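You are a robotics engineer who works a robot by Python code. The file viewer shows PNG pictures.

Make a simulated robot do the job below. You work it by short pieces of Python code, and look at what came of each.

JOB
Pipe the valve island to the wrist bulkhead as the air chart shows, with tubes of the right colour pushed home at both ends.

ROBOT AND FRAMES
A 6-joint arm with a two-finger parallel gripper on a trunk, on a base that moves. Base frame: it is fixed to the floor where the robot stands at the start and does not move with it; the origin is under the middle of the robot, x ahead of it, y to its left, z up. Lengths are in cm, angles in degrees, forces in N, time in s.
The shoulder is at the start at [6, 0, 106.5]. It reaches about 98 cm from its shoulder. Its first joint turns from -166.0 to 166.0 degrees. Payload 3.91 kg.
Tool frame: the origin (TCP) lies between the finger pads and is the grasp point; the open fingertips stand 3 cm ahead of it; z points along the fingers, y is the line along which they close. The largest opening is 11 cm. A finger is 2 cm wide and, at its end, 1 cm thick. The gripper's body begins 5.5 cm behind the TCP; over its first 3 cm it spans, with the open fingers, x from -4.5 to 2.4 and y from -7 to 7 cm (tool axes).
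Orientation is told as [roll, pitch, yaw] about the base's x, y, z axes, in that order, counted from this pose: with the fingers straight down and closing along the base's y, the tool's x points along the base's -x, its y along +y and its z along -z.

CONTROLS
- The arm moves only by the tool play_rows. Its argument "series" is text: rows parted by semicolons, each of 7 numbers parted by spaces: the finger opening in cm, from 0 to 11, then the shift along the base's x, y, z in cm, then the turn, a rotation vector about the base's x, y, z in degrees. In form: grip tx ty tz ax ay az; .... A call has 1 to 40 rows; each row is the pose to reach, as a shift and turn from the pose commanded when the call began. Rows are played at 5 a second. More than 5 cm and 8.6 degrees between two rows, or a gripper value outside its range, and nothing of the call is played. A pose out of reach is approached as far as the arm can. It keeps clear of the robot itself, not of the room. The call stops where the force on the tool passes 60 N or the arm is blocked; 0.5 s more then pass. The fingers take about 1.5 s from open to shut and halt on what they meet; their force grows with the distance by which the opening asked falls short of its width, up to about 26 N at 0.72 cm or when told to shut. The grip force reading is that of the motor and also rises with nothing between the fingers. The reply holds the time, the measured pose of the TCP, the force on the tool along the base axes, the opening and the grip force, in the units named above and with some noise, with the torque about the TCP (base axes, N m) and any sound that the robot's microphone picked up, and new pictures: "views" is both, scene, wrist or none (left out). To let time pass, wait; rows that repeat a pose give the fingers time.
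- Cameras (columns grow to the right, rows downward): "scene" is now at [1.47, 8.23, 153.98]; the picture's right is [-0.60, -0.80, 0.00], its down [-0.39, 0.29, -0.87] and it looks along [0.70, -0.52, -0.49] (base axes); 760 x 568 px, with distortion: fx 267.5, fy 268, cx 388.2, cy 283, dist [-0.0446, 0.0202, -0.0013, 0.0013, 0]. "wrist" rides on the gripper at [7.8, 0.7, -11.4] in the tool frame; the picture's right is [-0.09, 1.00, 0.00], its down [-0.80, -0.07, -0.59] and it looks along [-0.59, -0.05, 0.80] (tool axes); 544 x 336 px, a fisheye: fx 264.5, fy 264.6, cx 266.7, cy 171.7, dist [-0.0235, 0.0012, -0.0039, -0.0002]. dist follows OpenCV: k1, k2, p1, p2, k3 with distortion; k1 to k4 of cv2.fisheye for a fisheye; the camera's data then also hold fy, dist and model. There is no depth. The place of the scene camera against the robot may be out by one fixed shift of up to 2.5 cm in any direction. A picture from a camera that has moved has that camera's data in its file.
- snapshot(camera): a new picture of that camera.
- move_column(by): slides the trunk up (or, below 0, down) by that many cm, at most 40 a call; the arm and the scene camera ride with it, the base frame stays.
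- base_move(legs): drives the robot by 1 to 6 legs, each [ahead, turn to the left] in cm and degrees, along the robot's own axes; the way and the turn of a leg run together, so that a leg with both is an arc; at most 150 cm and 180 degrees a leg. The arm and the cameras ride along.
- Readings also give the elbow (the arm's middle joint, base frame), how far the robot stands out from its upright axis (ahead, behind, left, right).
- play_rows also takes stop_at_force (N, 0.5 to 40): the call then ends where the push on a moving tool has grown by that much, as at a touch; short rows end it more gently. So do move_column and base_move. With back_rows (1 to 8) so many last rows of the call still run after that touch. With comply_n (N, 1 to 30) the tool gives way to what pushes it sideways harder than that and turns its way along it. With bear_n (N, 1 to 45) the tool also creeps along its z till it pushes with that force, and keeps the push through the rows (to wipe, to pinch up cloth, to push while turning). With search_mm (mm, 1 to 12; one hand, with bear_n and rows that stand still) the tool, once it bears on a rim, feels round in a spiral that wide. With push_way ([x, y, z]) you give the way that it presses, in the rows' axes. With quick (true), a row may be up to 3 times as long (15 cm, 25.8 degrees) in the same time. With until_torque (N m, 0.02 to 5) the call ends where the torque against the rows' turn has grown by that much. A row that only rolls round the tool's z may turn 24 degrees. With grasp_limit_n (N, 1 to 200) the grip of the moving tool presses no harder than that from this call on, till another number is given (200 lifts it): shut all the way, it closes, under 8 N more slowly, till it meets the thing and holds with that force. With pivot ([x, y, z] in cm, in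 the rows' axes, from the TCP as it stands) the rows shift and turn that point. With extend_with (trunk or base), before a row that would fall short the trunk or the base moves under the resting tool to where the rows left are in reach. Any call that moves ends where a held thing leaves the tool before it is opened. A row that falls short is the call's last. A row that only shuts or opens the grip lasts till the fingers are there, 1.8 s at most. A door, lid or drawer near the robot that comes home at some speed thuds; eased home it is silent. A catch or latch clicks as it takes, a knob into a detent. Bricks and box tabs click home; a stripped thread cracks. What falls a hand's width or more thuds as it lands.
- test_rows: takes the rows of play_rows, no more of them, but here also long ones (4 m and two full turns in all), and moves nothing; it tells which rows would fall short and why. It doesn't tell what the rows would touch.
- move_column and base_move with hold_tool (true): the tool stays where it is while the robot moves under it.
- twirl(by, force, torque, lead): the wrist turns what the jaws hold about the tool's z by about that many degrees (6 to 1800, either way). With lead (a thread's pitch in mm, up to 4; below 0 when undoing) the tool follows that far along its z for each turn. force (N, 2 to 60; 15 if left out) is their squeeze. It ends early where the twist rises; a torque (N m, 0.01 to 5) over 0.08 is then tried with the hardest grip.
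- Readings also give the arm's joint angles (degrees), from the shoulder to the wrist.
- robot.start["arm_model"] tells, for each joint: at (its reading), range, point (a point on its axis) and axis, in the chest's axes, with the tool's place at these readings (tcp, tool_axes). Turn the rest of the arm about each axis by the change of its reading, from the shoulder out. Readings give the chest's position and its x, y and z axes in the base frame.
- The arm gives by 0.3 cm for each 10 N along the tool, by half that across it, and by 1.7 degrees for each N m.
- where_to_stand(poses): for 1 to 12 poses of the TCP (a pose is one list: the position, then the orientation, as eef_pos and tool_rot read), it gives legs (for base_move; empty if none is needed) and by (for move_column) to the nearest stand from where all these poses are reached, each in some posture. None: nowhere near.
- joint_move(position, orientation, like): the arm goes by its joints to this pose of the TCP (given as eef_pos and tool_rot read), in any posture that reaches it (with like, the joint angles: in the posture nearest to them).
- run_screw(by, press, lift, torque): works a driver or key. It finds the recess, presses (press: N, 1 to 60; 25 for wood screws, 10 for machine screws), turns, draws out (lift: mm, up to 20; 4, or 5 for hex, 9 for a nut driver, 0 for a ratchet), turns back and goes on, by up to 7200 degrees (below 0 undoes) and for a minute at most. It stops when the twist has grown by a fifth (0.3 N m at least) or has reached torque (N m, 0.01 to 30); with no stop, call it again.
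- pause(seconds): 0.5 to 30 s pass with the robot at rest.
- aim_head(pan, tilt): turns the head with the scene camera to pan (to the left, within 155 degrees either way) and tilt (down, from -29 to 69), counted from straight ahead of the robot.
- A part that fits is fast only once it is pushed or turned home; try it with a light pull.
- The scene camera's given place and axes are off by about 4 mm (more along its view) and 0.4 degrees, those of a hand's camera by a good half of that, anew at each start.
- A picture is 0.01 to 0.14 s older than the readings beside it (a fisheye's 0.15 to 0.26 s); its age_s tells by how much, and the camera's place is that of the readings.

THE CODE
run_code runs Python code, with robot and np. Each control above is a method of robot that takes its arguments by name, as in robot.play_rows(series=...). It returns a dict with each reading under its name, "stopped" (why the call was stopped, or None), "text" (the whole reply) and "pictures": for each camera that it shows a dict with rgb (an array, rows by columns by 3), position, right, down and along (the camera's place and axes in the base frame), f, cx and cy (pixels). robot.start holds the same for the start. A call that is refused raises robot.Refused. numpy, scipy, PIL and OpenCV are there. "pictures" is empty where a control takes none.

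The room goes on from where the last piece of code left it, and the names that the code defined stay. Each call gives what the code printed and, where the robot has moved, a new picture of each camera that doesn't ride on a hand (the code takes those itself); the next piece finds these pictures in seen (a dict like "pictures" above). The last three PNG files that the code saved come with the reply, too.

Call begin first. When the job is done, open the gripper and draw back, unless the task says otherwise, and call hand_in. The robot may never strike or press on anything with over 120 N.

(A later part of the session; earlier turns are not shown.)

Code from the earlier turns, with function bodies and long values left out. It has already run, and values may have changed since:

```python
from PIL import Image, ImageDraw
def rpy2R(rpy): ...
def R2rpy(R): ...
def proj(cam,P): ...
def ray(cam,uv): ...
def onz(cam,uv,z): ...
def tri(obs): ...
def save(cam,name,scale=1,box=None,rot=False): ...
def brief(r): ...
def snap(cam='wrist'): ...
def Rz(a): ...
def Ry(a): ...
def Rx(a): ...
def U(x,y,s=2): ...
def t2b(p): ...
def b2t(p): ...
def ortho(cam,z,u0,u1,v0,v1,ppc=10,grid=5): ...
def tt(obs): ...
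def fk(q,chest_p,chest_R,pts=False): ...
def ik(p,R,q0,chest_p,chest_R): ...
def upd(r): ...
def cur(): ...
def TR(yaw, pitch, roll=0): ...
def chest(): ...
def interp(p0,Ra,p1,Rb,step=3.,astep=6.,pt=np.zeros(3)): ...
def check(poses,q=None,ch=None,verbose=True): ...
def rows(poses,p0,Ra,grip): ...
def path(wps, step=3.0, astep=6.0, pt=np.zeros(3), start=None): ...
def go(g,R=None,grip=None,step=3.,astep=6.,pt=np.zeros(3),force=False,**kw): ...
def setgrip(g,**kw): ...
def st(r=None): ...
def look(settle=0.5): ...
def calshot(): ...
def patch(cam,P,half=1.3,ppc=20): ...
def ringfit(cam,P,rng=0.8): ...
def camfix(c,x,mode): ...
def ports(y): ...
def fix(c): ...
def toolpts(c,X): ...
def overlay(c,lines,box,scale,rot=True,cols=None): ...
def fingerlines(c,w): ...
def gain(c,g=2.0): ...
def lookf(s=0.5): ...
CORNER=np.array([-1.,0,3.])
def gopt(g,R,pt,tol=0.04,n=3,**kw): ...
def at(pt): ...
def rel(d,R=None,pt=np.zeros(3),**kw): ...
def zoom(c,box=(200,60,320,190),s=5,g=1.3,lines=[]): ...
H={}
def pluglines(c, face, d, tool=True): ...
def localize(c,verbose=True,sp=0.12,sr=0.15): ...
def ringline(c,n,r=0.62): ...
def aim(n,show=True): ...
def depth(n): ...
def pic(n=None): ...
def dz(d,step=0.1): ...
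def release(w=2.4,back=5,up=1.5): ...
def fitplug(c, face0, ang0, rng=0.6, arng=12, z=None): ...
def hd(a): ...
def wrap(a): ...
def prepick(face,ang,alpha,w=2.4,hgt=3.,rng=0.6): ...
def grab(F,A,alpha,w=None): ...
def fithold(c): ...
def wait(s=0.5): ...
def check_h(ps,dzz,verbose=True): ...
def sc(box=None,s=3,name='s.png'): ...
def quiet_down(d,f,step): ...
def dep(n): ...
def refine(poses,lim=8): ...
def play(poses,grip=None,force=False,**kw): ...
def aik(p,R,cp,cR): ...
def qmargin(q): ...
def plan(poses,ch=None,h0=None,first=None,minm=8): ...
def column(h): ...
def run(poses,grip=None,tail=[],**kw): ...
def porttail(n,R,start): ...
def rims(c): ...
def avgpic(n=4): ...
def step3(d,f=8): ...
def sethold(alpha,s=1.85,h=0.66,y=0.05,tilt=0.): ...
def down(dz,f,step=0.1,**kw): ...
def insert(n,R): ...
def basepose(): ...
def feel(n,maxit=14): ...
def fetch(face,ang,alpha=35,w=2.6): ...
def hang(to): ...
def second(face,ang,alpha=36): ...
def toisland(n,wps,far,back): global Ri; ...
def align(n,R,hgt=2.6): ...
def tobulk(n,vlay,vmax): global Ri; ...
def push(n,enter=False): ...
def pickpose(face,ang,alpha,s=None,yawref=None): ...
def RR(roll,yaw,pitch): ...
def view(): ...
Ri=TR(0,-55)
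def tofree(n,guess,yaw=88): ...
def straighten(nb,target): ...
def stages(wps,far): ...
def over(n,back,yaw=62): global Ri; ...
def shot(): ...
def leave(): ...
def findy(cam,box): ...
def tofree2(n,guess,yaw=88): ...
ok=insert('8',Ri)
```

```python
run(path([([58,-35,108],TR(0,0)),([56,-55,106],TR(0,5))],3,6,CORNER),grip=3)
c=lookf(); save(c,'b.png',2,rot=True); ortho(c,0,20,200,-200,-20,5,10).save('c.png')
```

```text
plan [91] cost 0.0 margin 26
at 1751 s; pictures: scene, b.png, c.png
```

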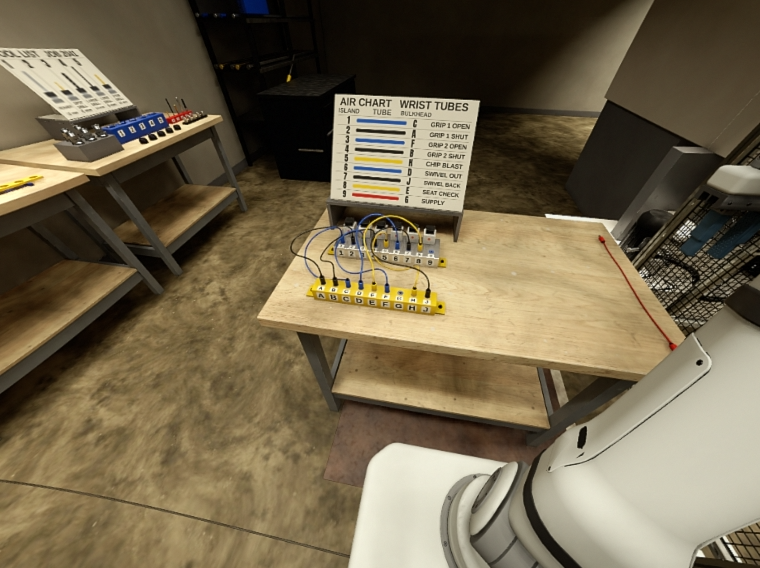

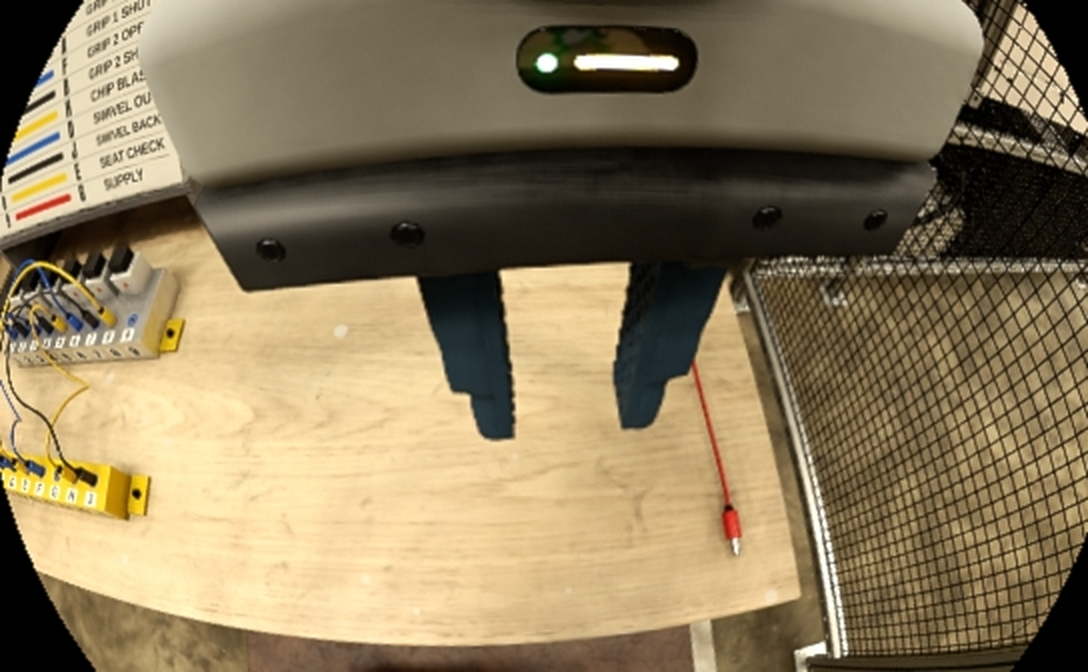

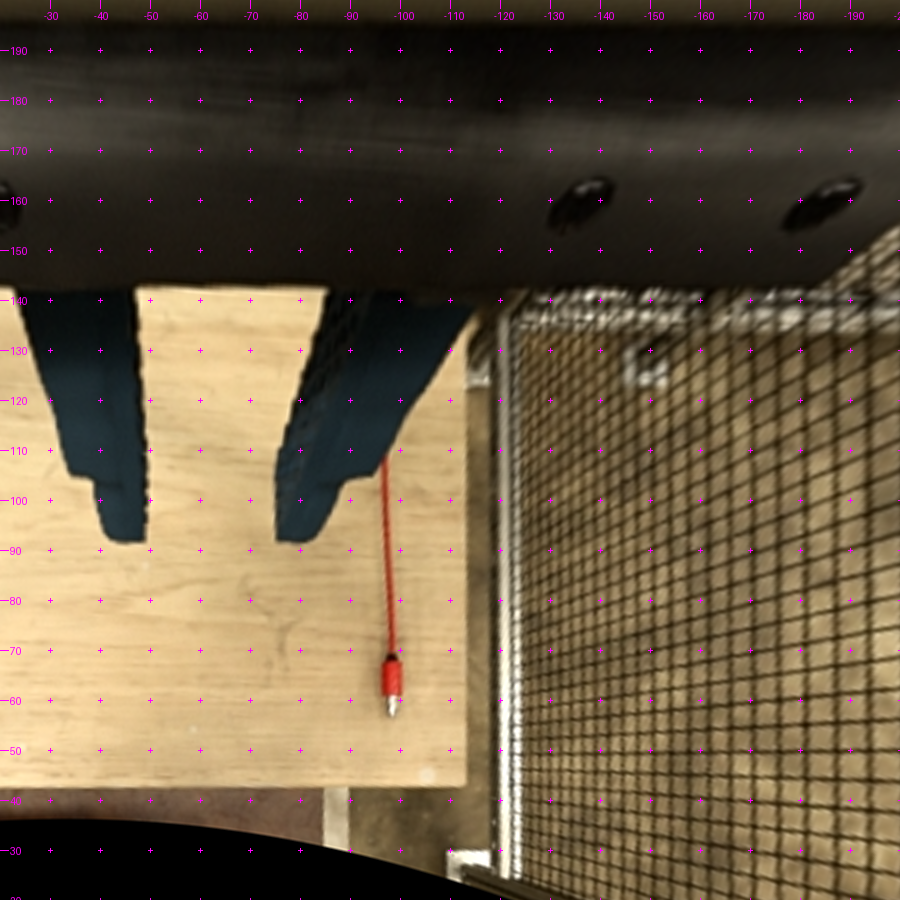

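```python
F0=b2t(onz(c,U(734,539),80.67)[0]); print(F0)
ok=fetch([52.8,-68.9],181); print(ok); st()
if ok:
    p=at(H['tip'])
    ps=path([([p[0]+0.5,p[1]+2,92],TR(0,28)),([p[0]+2,p[1]+5,108],TR(0,12)),([p[0]+4,p[1]+9,125],TR(0,-10))],1.5,4,H['tip']); run(ps); wait(1.5)
    ps=path([([58,-32,125],TR(0,-10))],1.0,4,H['tip']); run(ps); wait(4); st()
    c=lookf(); save(c,'b.png',2,rot=True)
```

```text
[ 52.808 -68.627  80.67 ]
plan [91] cost 0.1 margin 20
[ 52.888 -68.76   80.67 ] 179.99300744522805 105.29815786811197
plug face [ 52.88 -68.72  80.67] ang 179.9 score 122
plug face [ 52.83 -68.66  80.67] ang 180.0 score 108
touch z 79.99
t 1765.2 p [ 55.56 -68.69  83.24] rpy [-0.3 35.1 -0.1] F [-0.2 -0.2  0.6] T [-0.04 -0.    0.  ] w 1.14 25.9 q [39.7, 50.1, 0.0, 68.1, -21.8, 90.0, -34.3] stop None
hold s 1.77 (planned 1.89) score 123
hold s 1.77 (planned 1.77) score 163
True
t 1767.2 p [ 55.76 -68.73  86.08] rpy [-0.1 35.1 -0. ] F [ 0.   0.2 -0.2] T [-0.01  0.01 -0.02] w 1.14 25.8 q [39.6, 48.4, 0.0, 66.6, -21.8, 93.0, -35.5] stop None
plan [91, 104] cost 3.4 margin 22
plan [103] cost 0.0 margin 25
t 1788.8 p [ 59.26 -32.16 129.69] rpy [  0.1 -10.1  -0.1] F [ 0.   0.  -0.4] T [-0.01  0.02  0.02] w 1.14 25.8 q [9.4, 0.4, 0.0, 85.2, 1.6, 84.4, -9.4] stop None
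at 1789 s; pictures: scene, a.png, b.png
```

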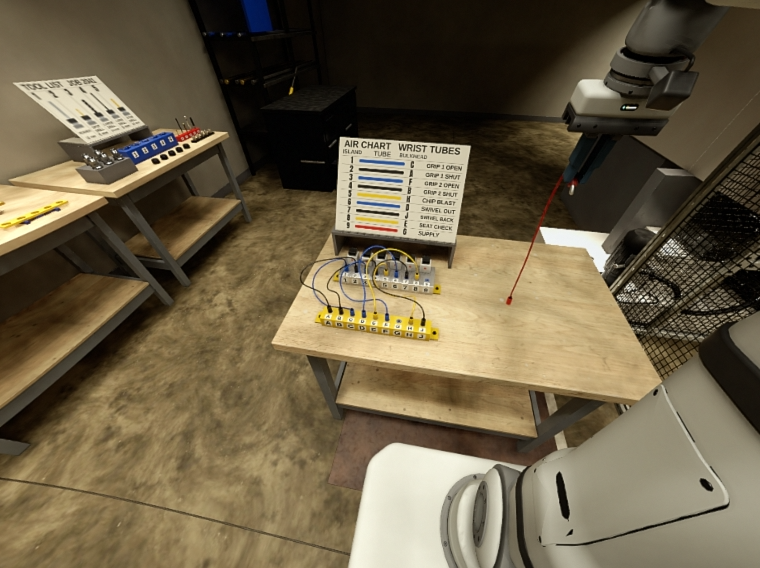

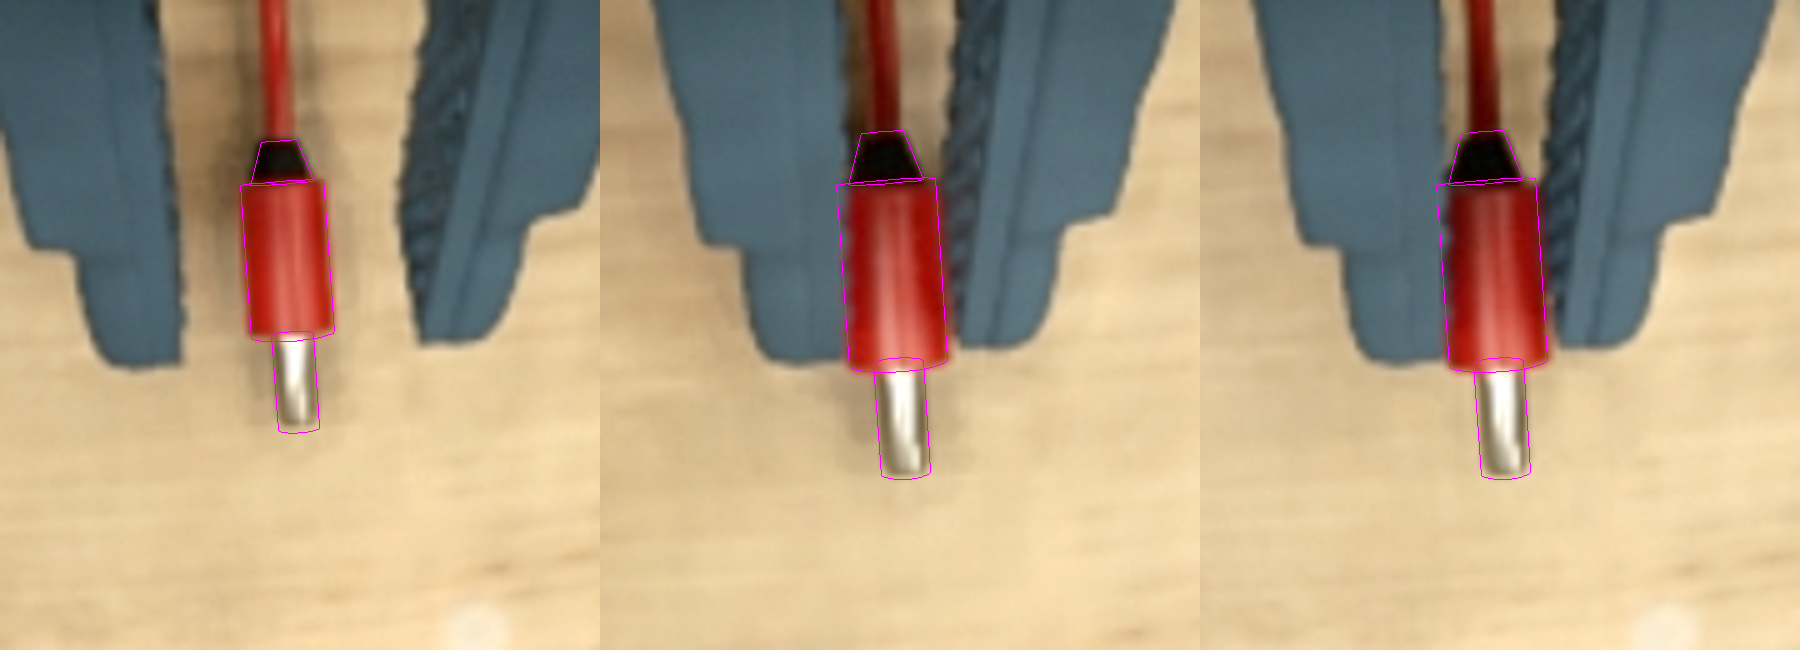

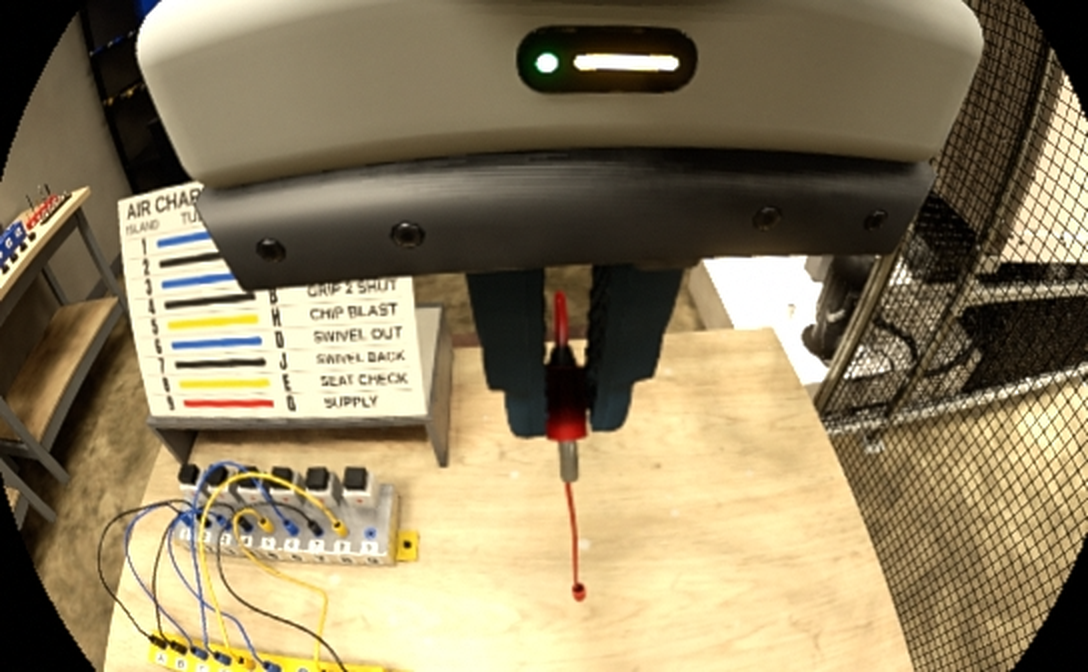

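```python
wait(2); tobulk('G',-32,-7)
```

```text
plan [103] cost 0.3 margin 18
plan [70] cost 4.0 margin 21
t 1810.6 p [55.27 -4.29 92.48] rpy [ -0.3 -55.    0.1] F [-0.2  0.  -0.2] T [-0.02  0.    0.02] w 1.14 26.5 q [-42.8, -13.1, 0.0, 118.6, -55.0, 43.1, 74.1] stop None
rings G corr [ 0.05 -0.02  0.09 -0.   -0.01  0.  ] rms px 0.03
tip - port [0.   0.13 4.39] axis [ 0.    -0.003 -1.   ]
at 1811 s; pictures: scene, b.png, s.png
```

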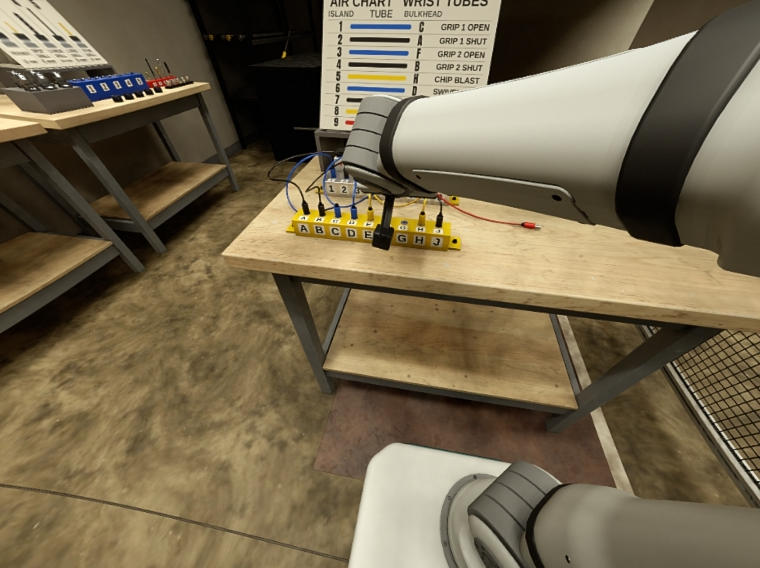

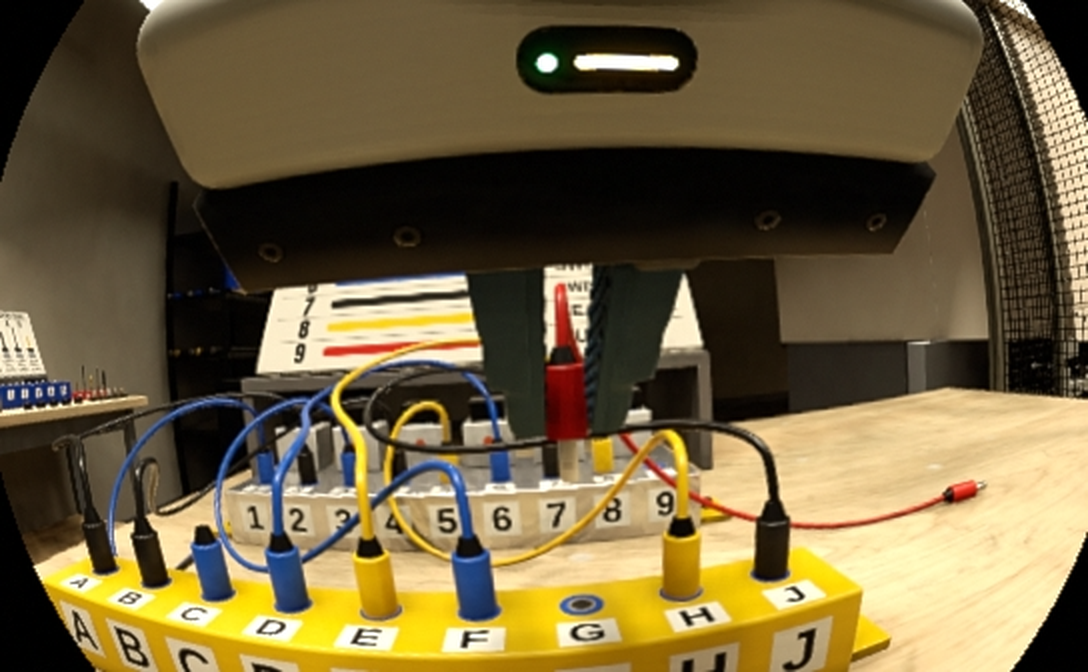

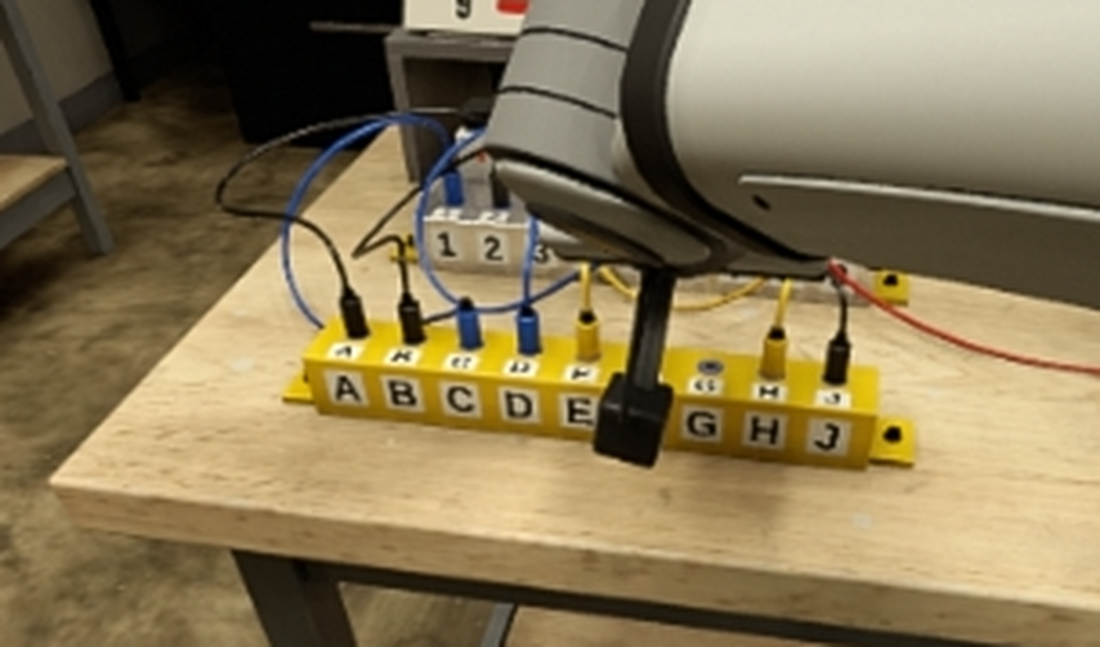

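```python
c=lookf(); print(b2t(onz(c,U(975,487),80.67)[0]))
ok=insert('G',Ri); print(ok)
```

```text
[ 66.601 -32.554  80.67 ]
rings G corr [ 0.05 -0.02  0.09 -0.01 -0.01  0.  ] rms px 0.03
tip - port [0.   0.13 4.39] axis [ 0.    -0.003 -1.   ]
rings G corr [ 0.05 -0.12  0.15 -0.02 -0.01  0.  ] rms px 0.05
err [-0.06 -0.02  2.72]
above port [-0.02 -0.04  0.49] [ 0.   0.1 -0.5]
touch True [] [ 2.  -1.1  1.3] [ 0.01 -0.04 -0.28]
 feel False [] [-1.9  1.3  3.4] [ 0.21 -0.07 -0.54]
 feel False [] [0.9 0.2 5.4] [ 0.19 -0.05 -0.67]
push False [] [ 1.4 -0.4  8.8] [ 0.11 -0.13 -0.7 ]
push False [] [ 1.5  0.2 10.6] [ 0.05 -0.11 -0.81]
push False [] [ 1.2 -0.2 12.8] [ 0.05 -0.17 -0.88]
push False ['heard: snap'] [-0.8 -1.4 11. ] [ 0.08 -0.13 -1.27]
seat False [] [ 0.7 -0.4 10.6] [ 0.05 -0.04 -1.34]
pull [-1.6 -0.1 -6.9] moved 0.04
seated
True
at 1845 s; pictures: scene, a.png, b.png
```

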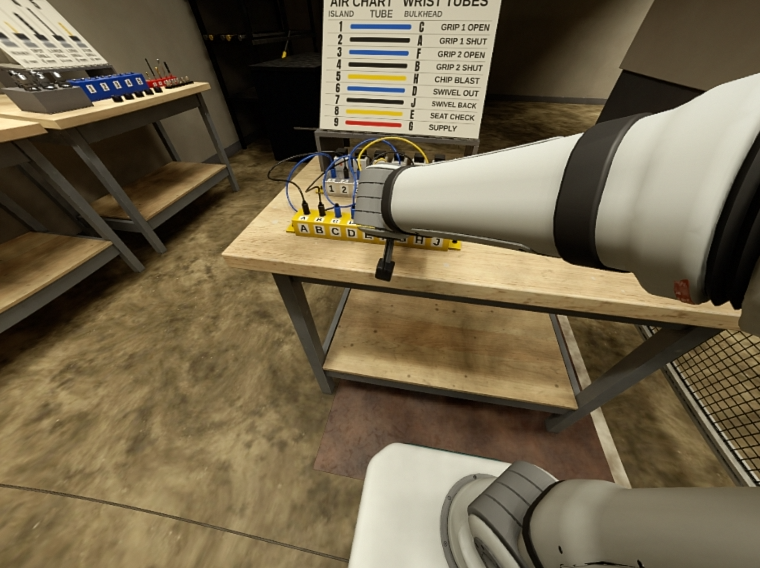

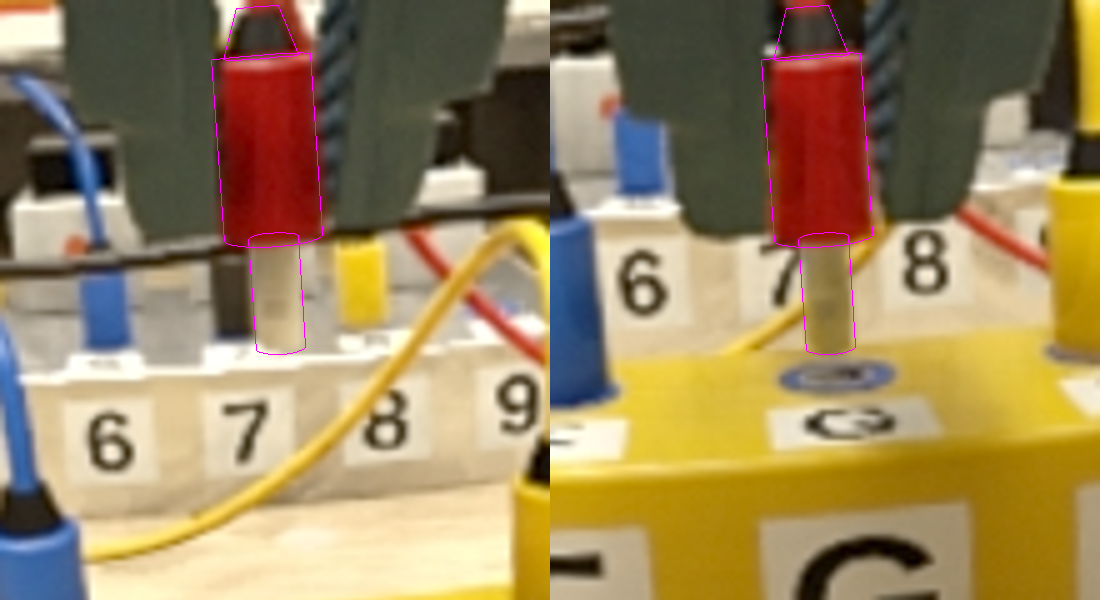

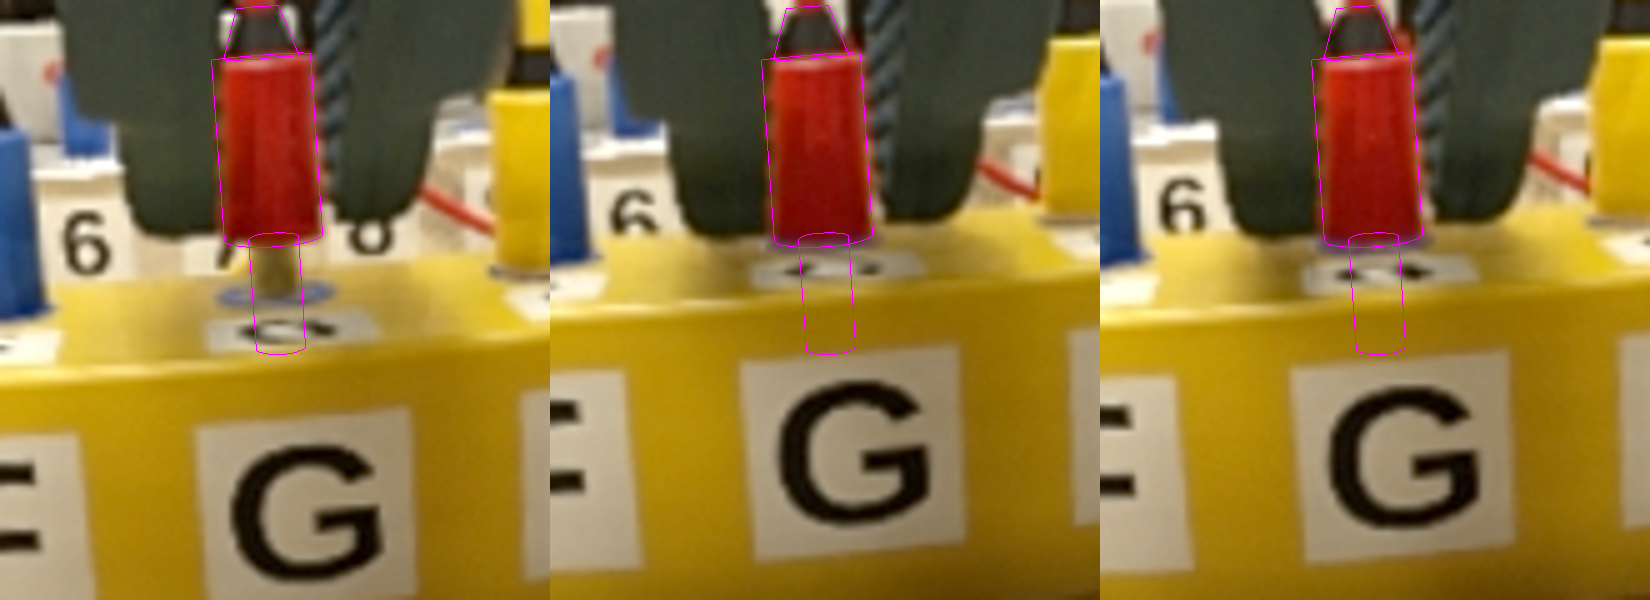

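```python
setgrip(2.1); column(76); st(); tofree2('G',[66.6,-32.5]); sc()
```

```text
t 1848.1 p [55.35 -4.41 86.66] rpy [ -0.4 -55.1   0.2] F [-0.1 -0.3 -0.7] T [ 0.01 -0.01  0.01] w 2.06 0.1 q [-42.6, -7.6, 0.0, 131.5, -76.1, 35.0, 100.8] stop None
t 1850.8 p [52.24 -4.51 90.1 ] rpy [ -0.4 -55.1   0.6] F [ 0.1 -0.1  0.2] T [-0.02 -0.02  0.01] w 2.06 0.1 q [-46.4, -13.6, 0.0, 130.8, -67.2, 39.9, 91.9] stop None
  >> joints allow a turn about the tool's z of: [80.0, -260.0]
plan [76] cost 0.0 margin 20
plan [76] cost 1.8 margin 11
at 1860 s; pictures: scene, b.png, c.png, s.png
```

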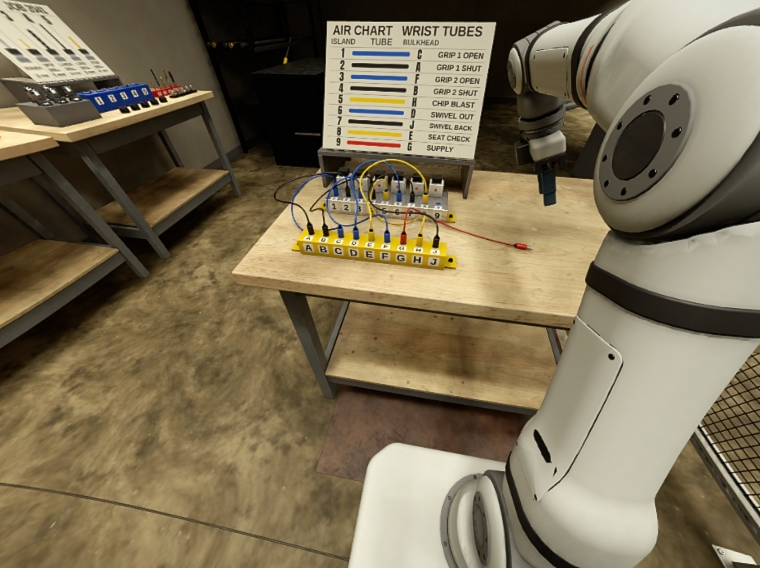

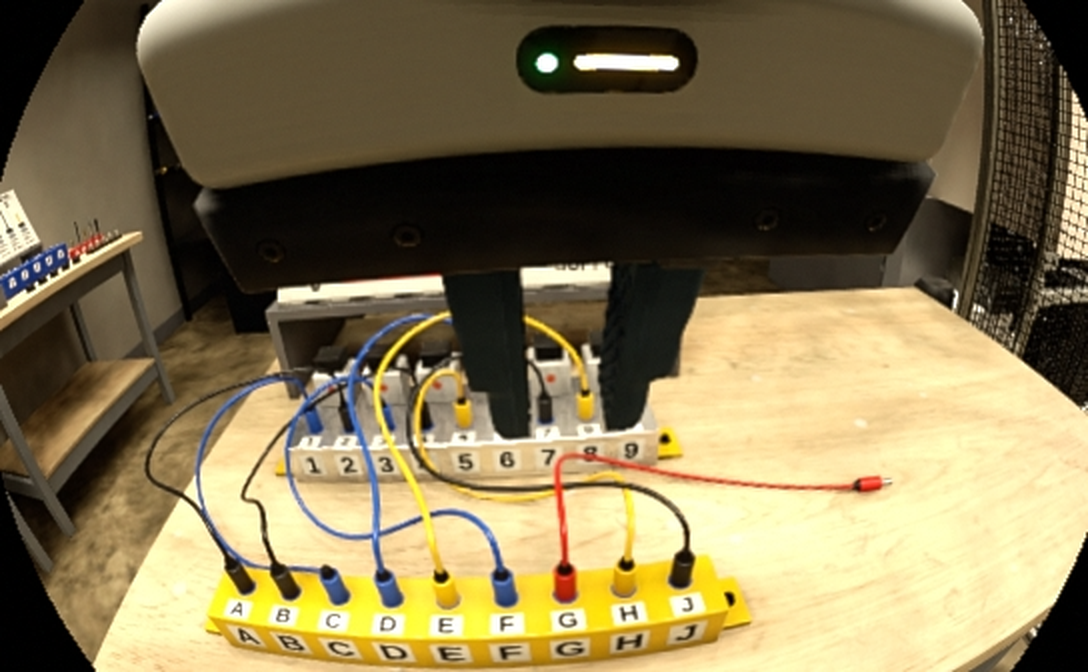

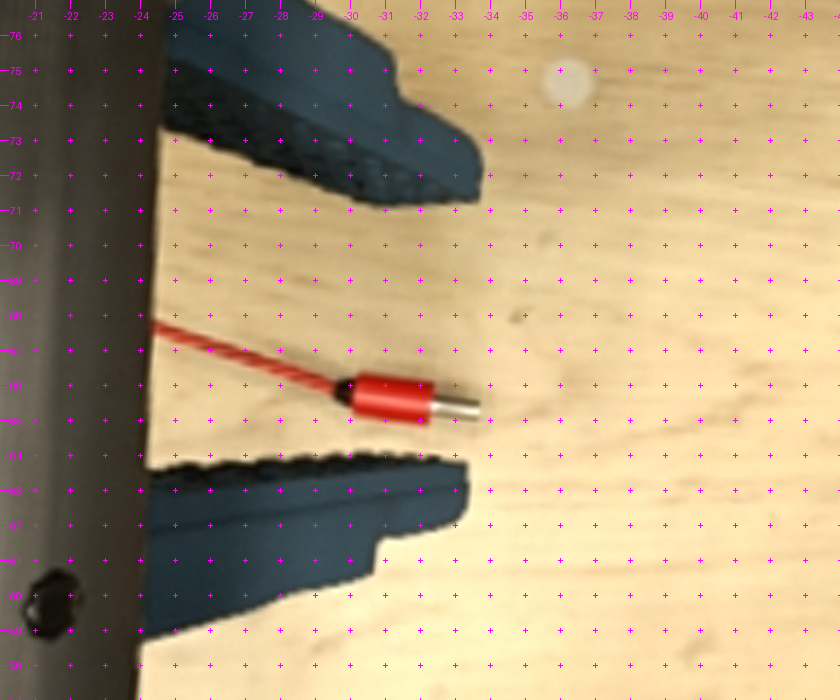

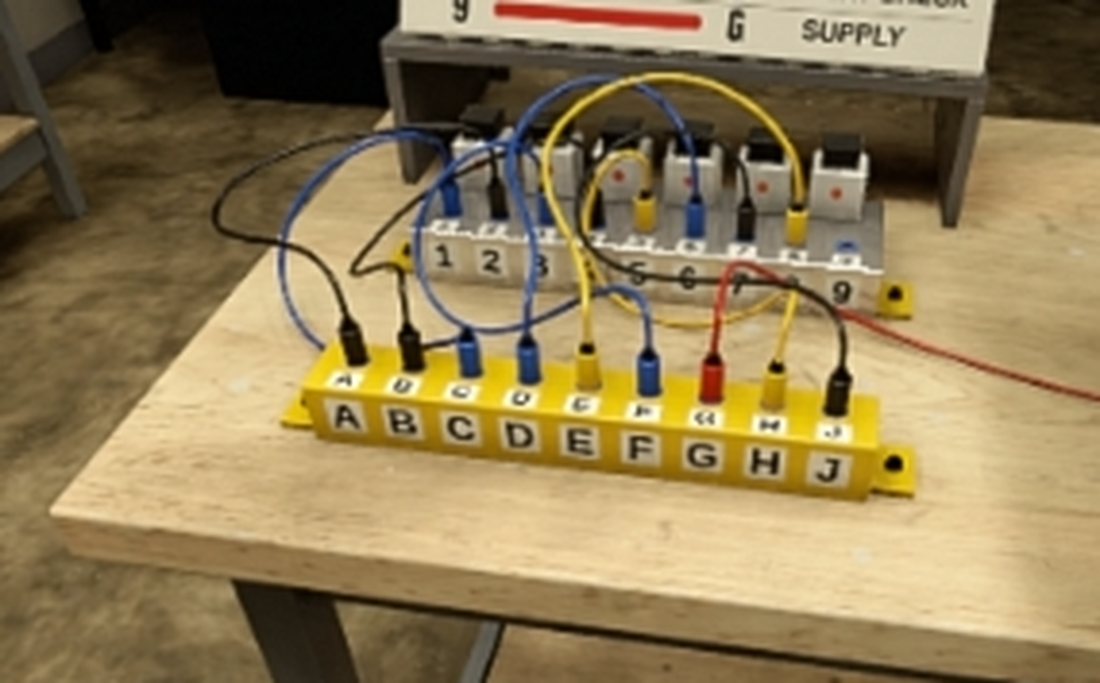

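```python
ok=second([65.5,-32.3],-98,35); print(ok)
if ok:
    zs=[]
    for wp in [([68,-25,96],TR(86,12)),([74,-17,105],TR(100,-25)),([78.5,-7.5,105.5],TR(106,-45)),([78,1,103],TR(106,-52))]:
        r=run(path([wp],1.2,4,H['tip'])); wait(0.5); st(); shot()
    Image.fromarray(np.hstack(zs)).resize((1800,750)).save('d.png'); sc((290,110,490,310))
```

```text
plug face [ 65.36 -32.29  80.67] ang -98.7 score 137
plug face [ 65.35 -32.36  80.67] ang -98.4 score 128
touch z 80.06
t 1871.2 p [ 65.81 -29.58  83.06] rpy [-0.2 34.9 81.3] F [ 0.4  0.1 -0.1] T [ 0.03  0.03 -0.02] w 1.15 25.8 q [-8.3, 20.2, 0.0, 94.5, -34.0, 78.6, -62.3] stop None
hold s 1.73 (planned 1.89) score 157
hold s 1.73 (planned 1.73) score 188
True
plan [76] cost 0.3 margin 16
t 1876.9 p [ 68.26 -22.21  99.81] rpy [ 0.2 12.3 86.1] F [-0.5 -0.3 -0.2] T [-0.01  0.02  0.01] w 1.15 25.8 q [-8.3, 20.2, 0.0, 63.4, -12.1, 99.0, -79.4] stop None
plan [92] cost 3.5 margin 21
t 1883.7 p [ 73.95 -17.1  109.65] rpy [  0.  -25.2 100.1] F [-0.  -0.  -0.4] T [-0.05  0.01 -0.02] w 1.15 26.0 q [0.2, 29.3, 0.0, 60.8, 24.9, 94.2, -99.5] stop None
plan [91] cost 1.2 margin 11
t 1887.0 p [ 78.92  -8.94 109.89] rpy [ -0.2 -44.9 105.7] F [-0.2  0.4  0.2] T [-0.03 -0.   -0.01] w 1.15 26.1 q [-2.3, 45.1, 0.0, 39.0, 44.9, 103.5, -95.5] stop None
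plan [91] cost 0.9 margin 13
t 1890.1 p [ 78.79  -1.19 107.23] rpy [  0.1 -51.9 106.1] F [-0.2  0.3 -0.6] T [ 0.02 -0.02  0.01] w 1.15 26.2 q [-7.5, 45.9, 0.0, 45.0, 51.5, 96.3, -96.1] stop None
at 1891 s; pictures: scene, a.png, d.png, s.png
```

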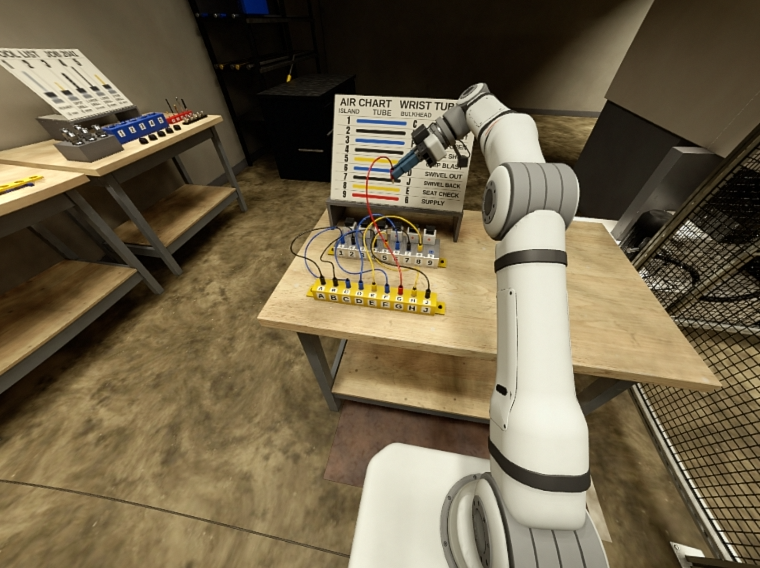

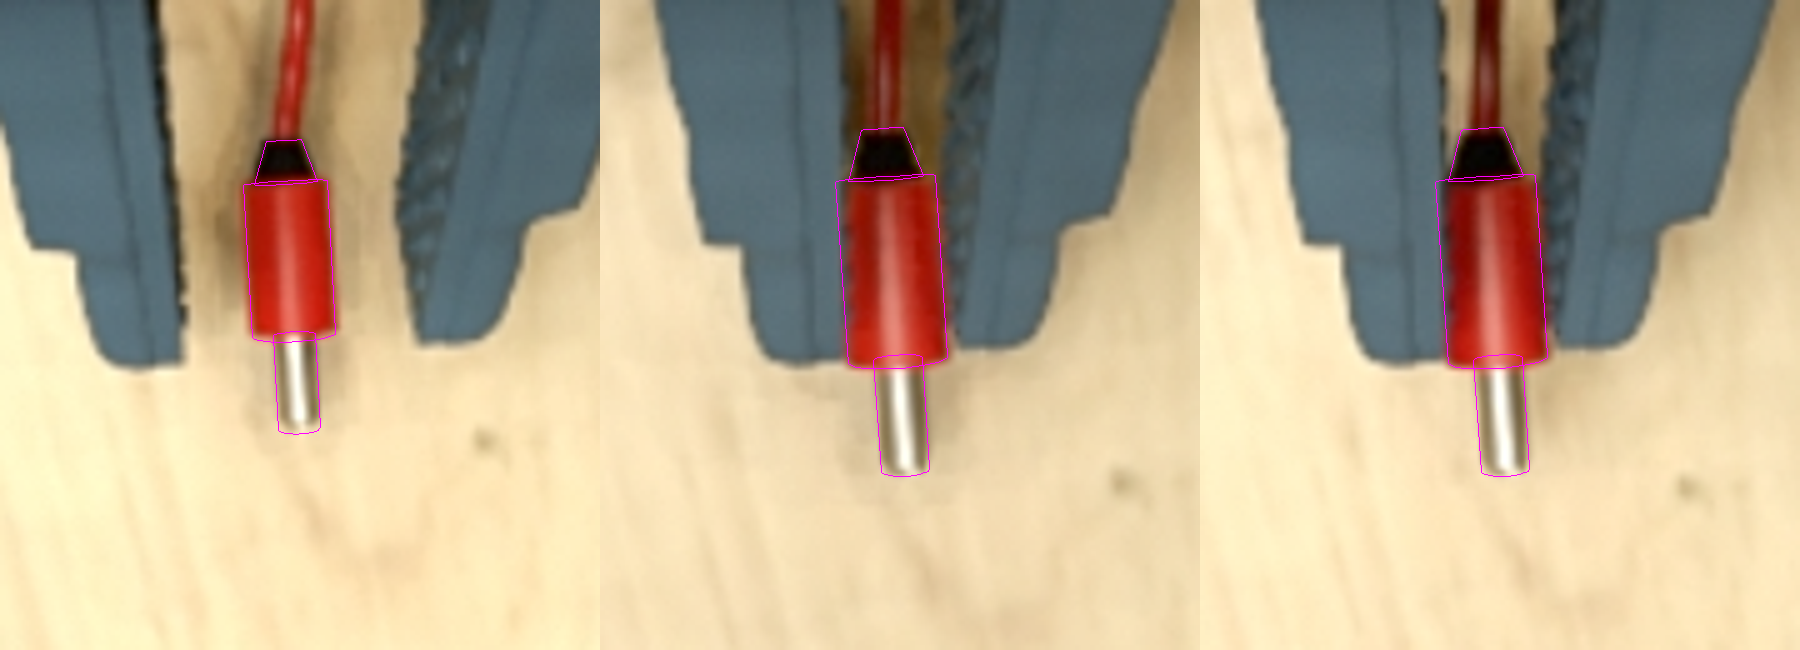

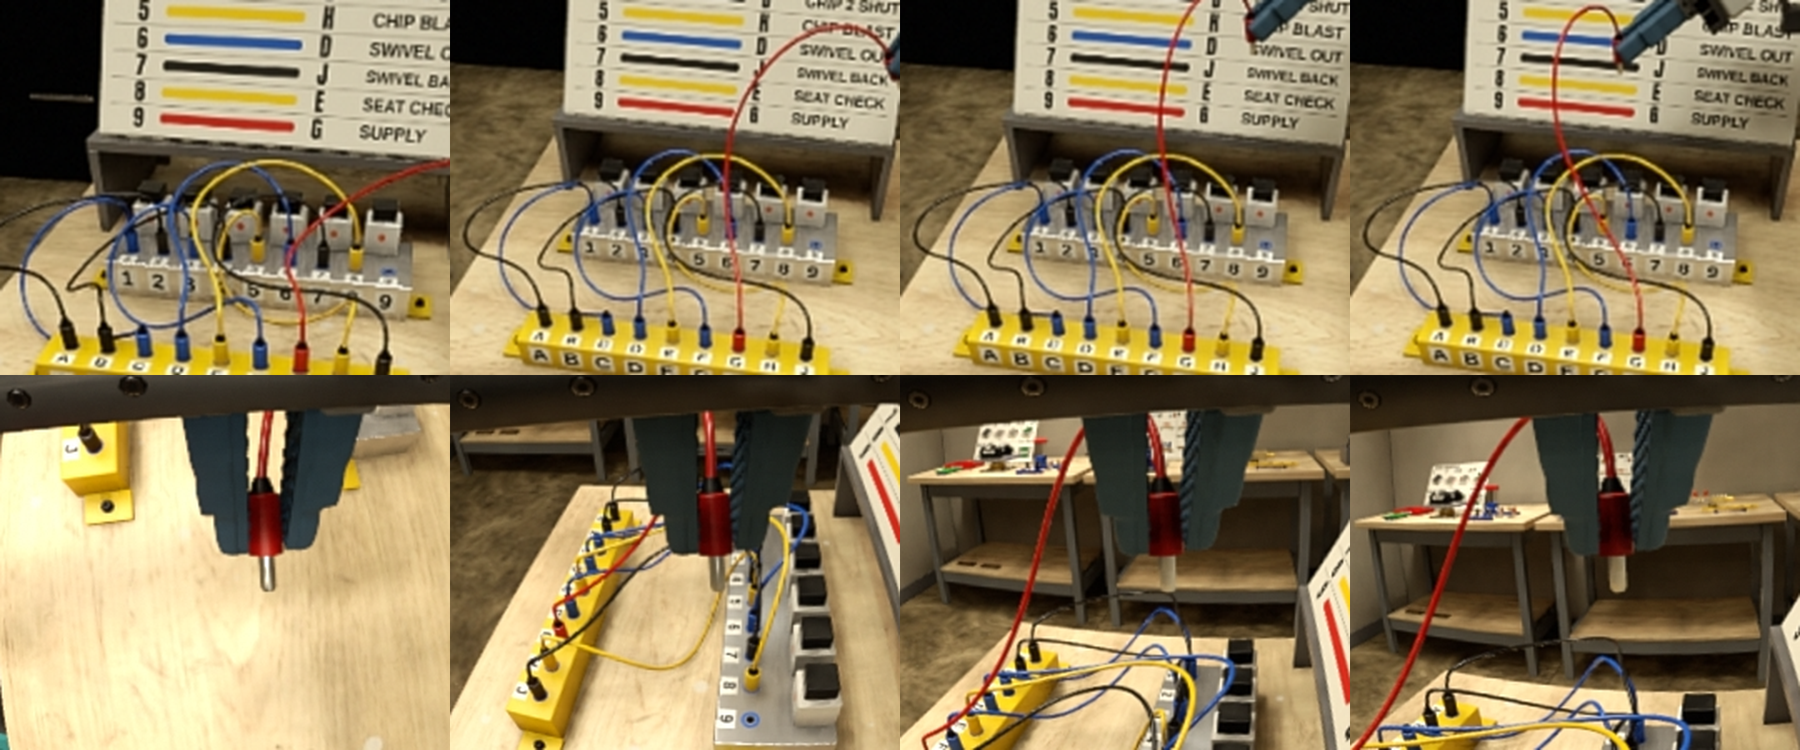

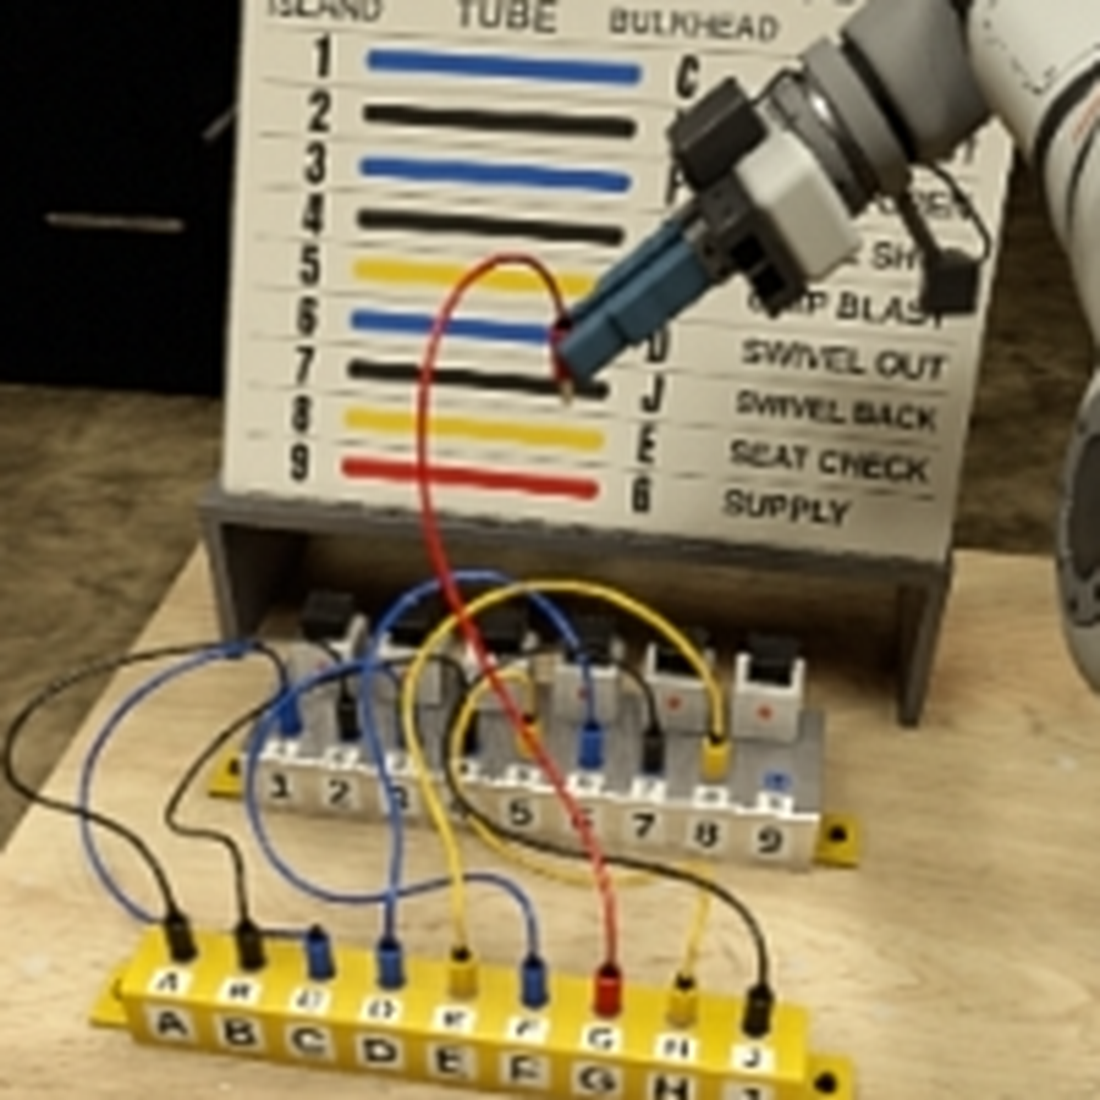

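```python
over('9',[77,-6,101])
```

```text
plan [91] cost 0.0 margin 23
t 1895.7 p [ 74.5  -13.12  92.47] rpy [ -0.1 -55.3  62. ] F [-0.1 -0.1 -0.2] T [ 0.   -0.01  0.01] w 1.15 26.6 q [2.8, 25.9, 0.0, 105.5, 75.2, 50.3, -118.0] stop None
rings 9 corr [-0.04  0.07  0.06  0.01  0.01 -0.  ] rms px 0.03
tip - port [-0.1   0.22  4.43] axis [ 0.002  0.003 -1.   ]
at 1897 s; pictures: scene, b.png, s.png, a.png
```

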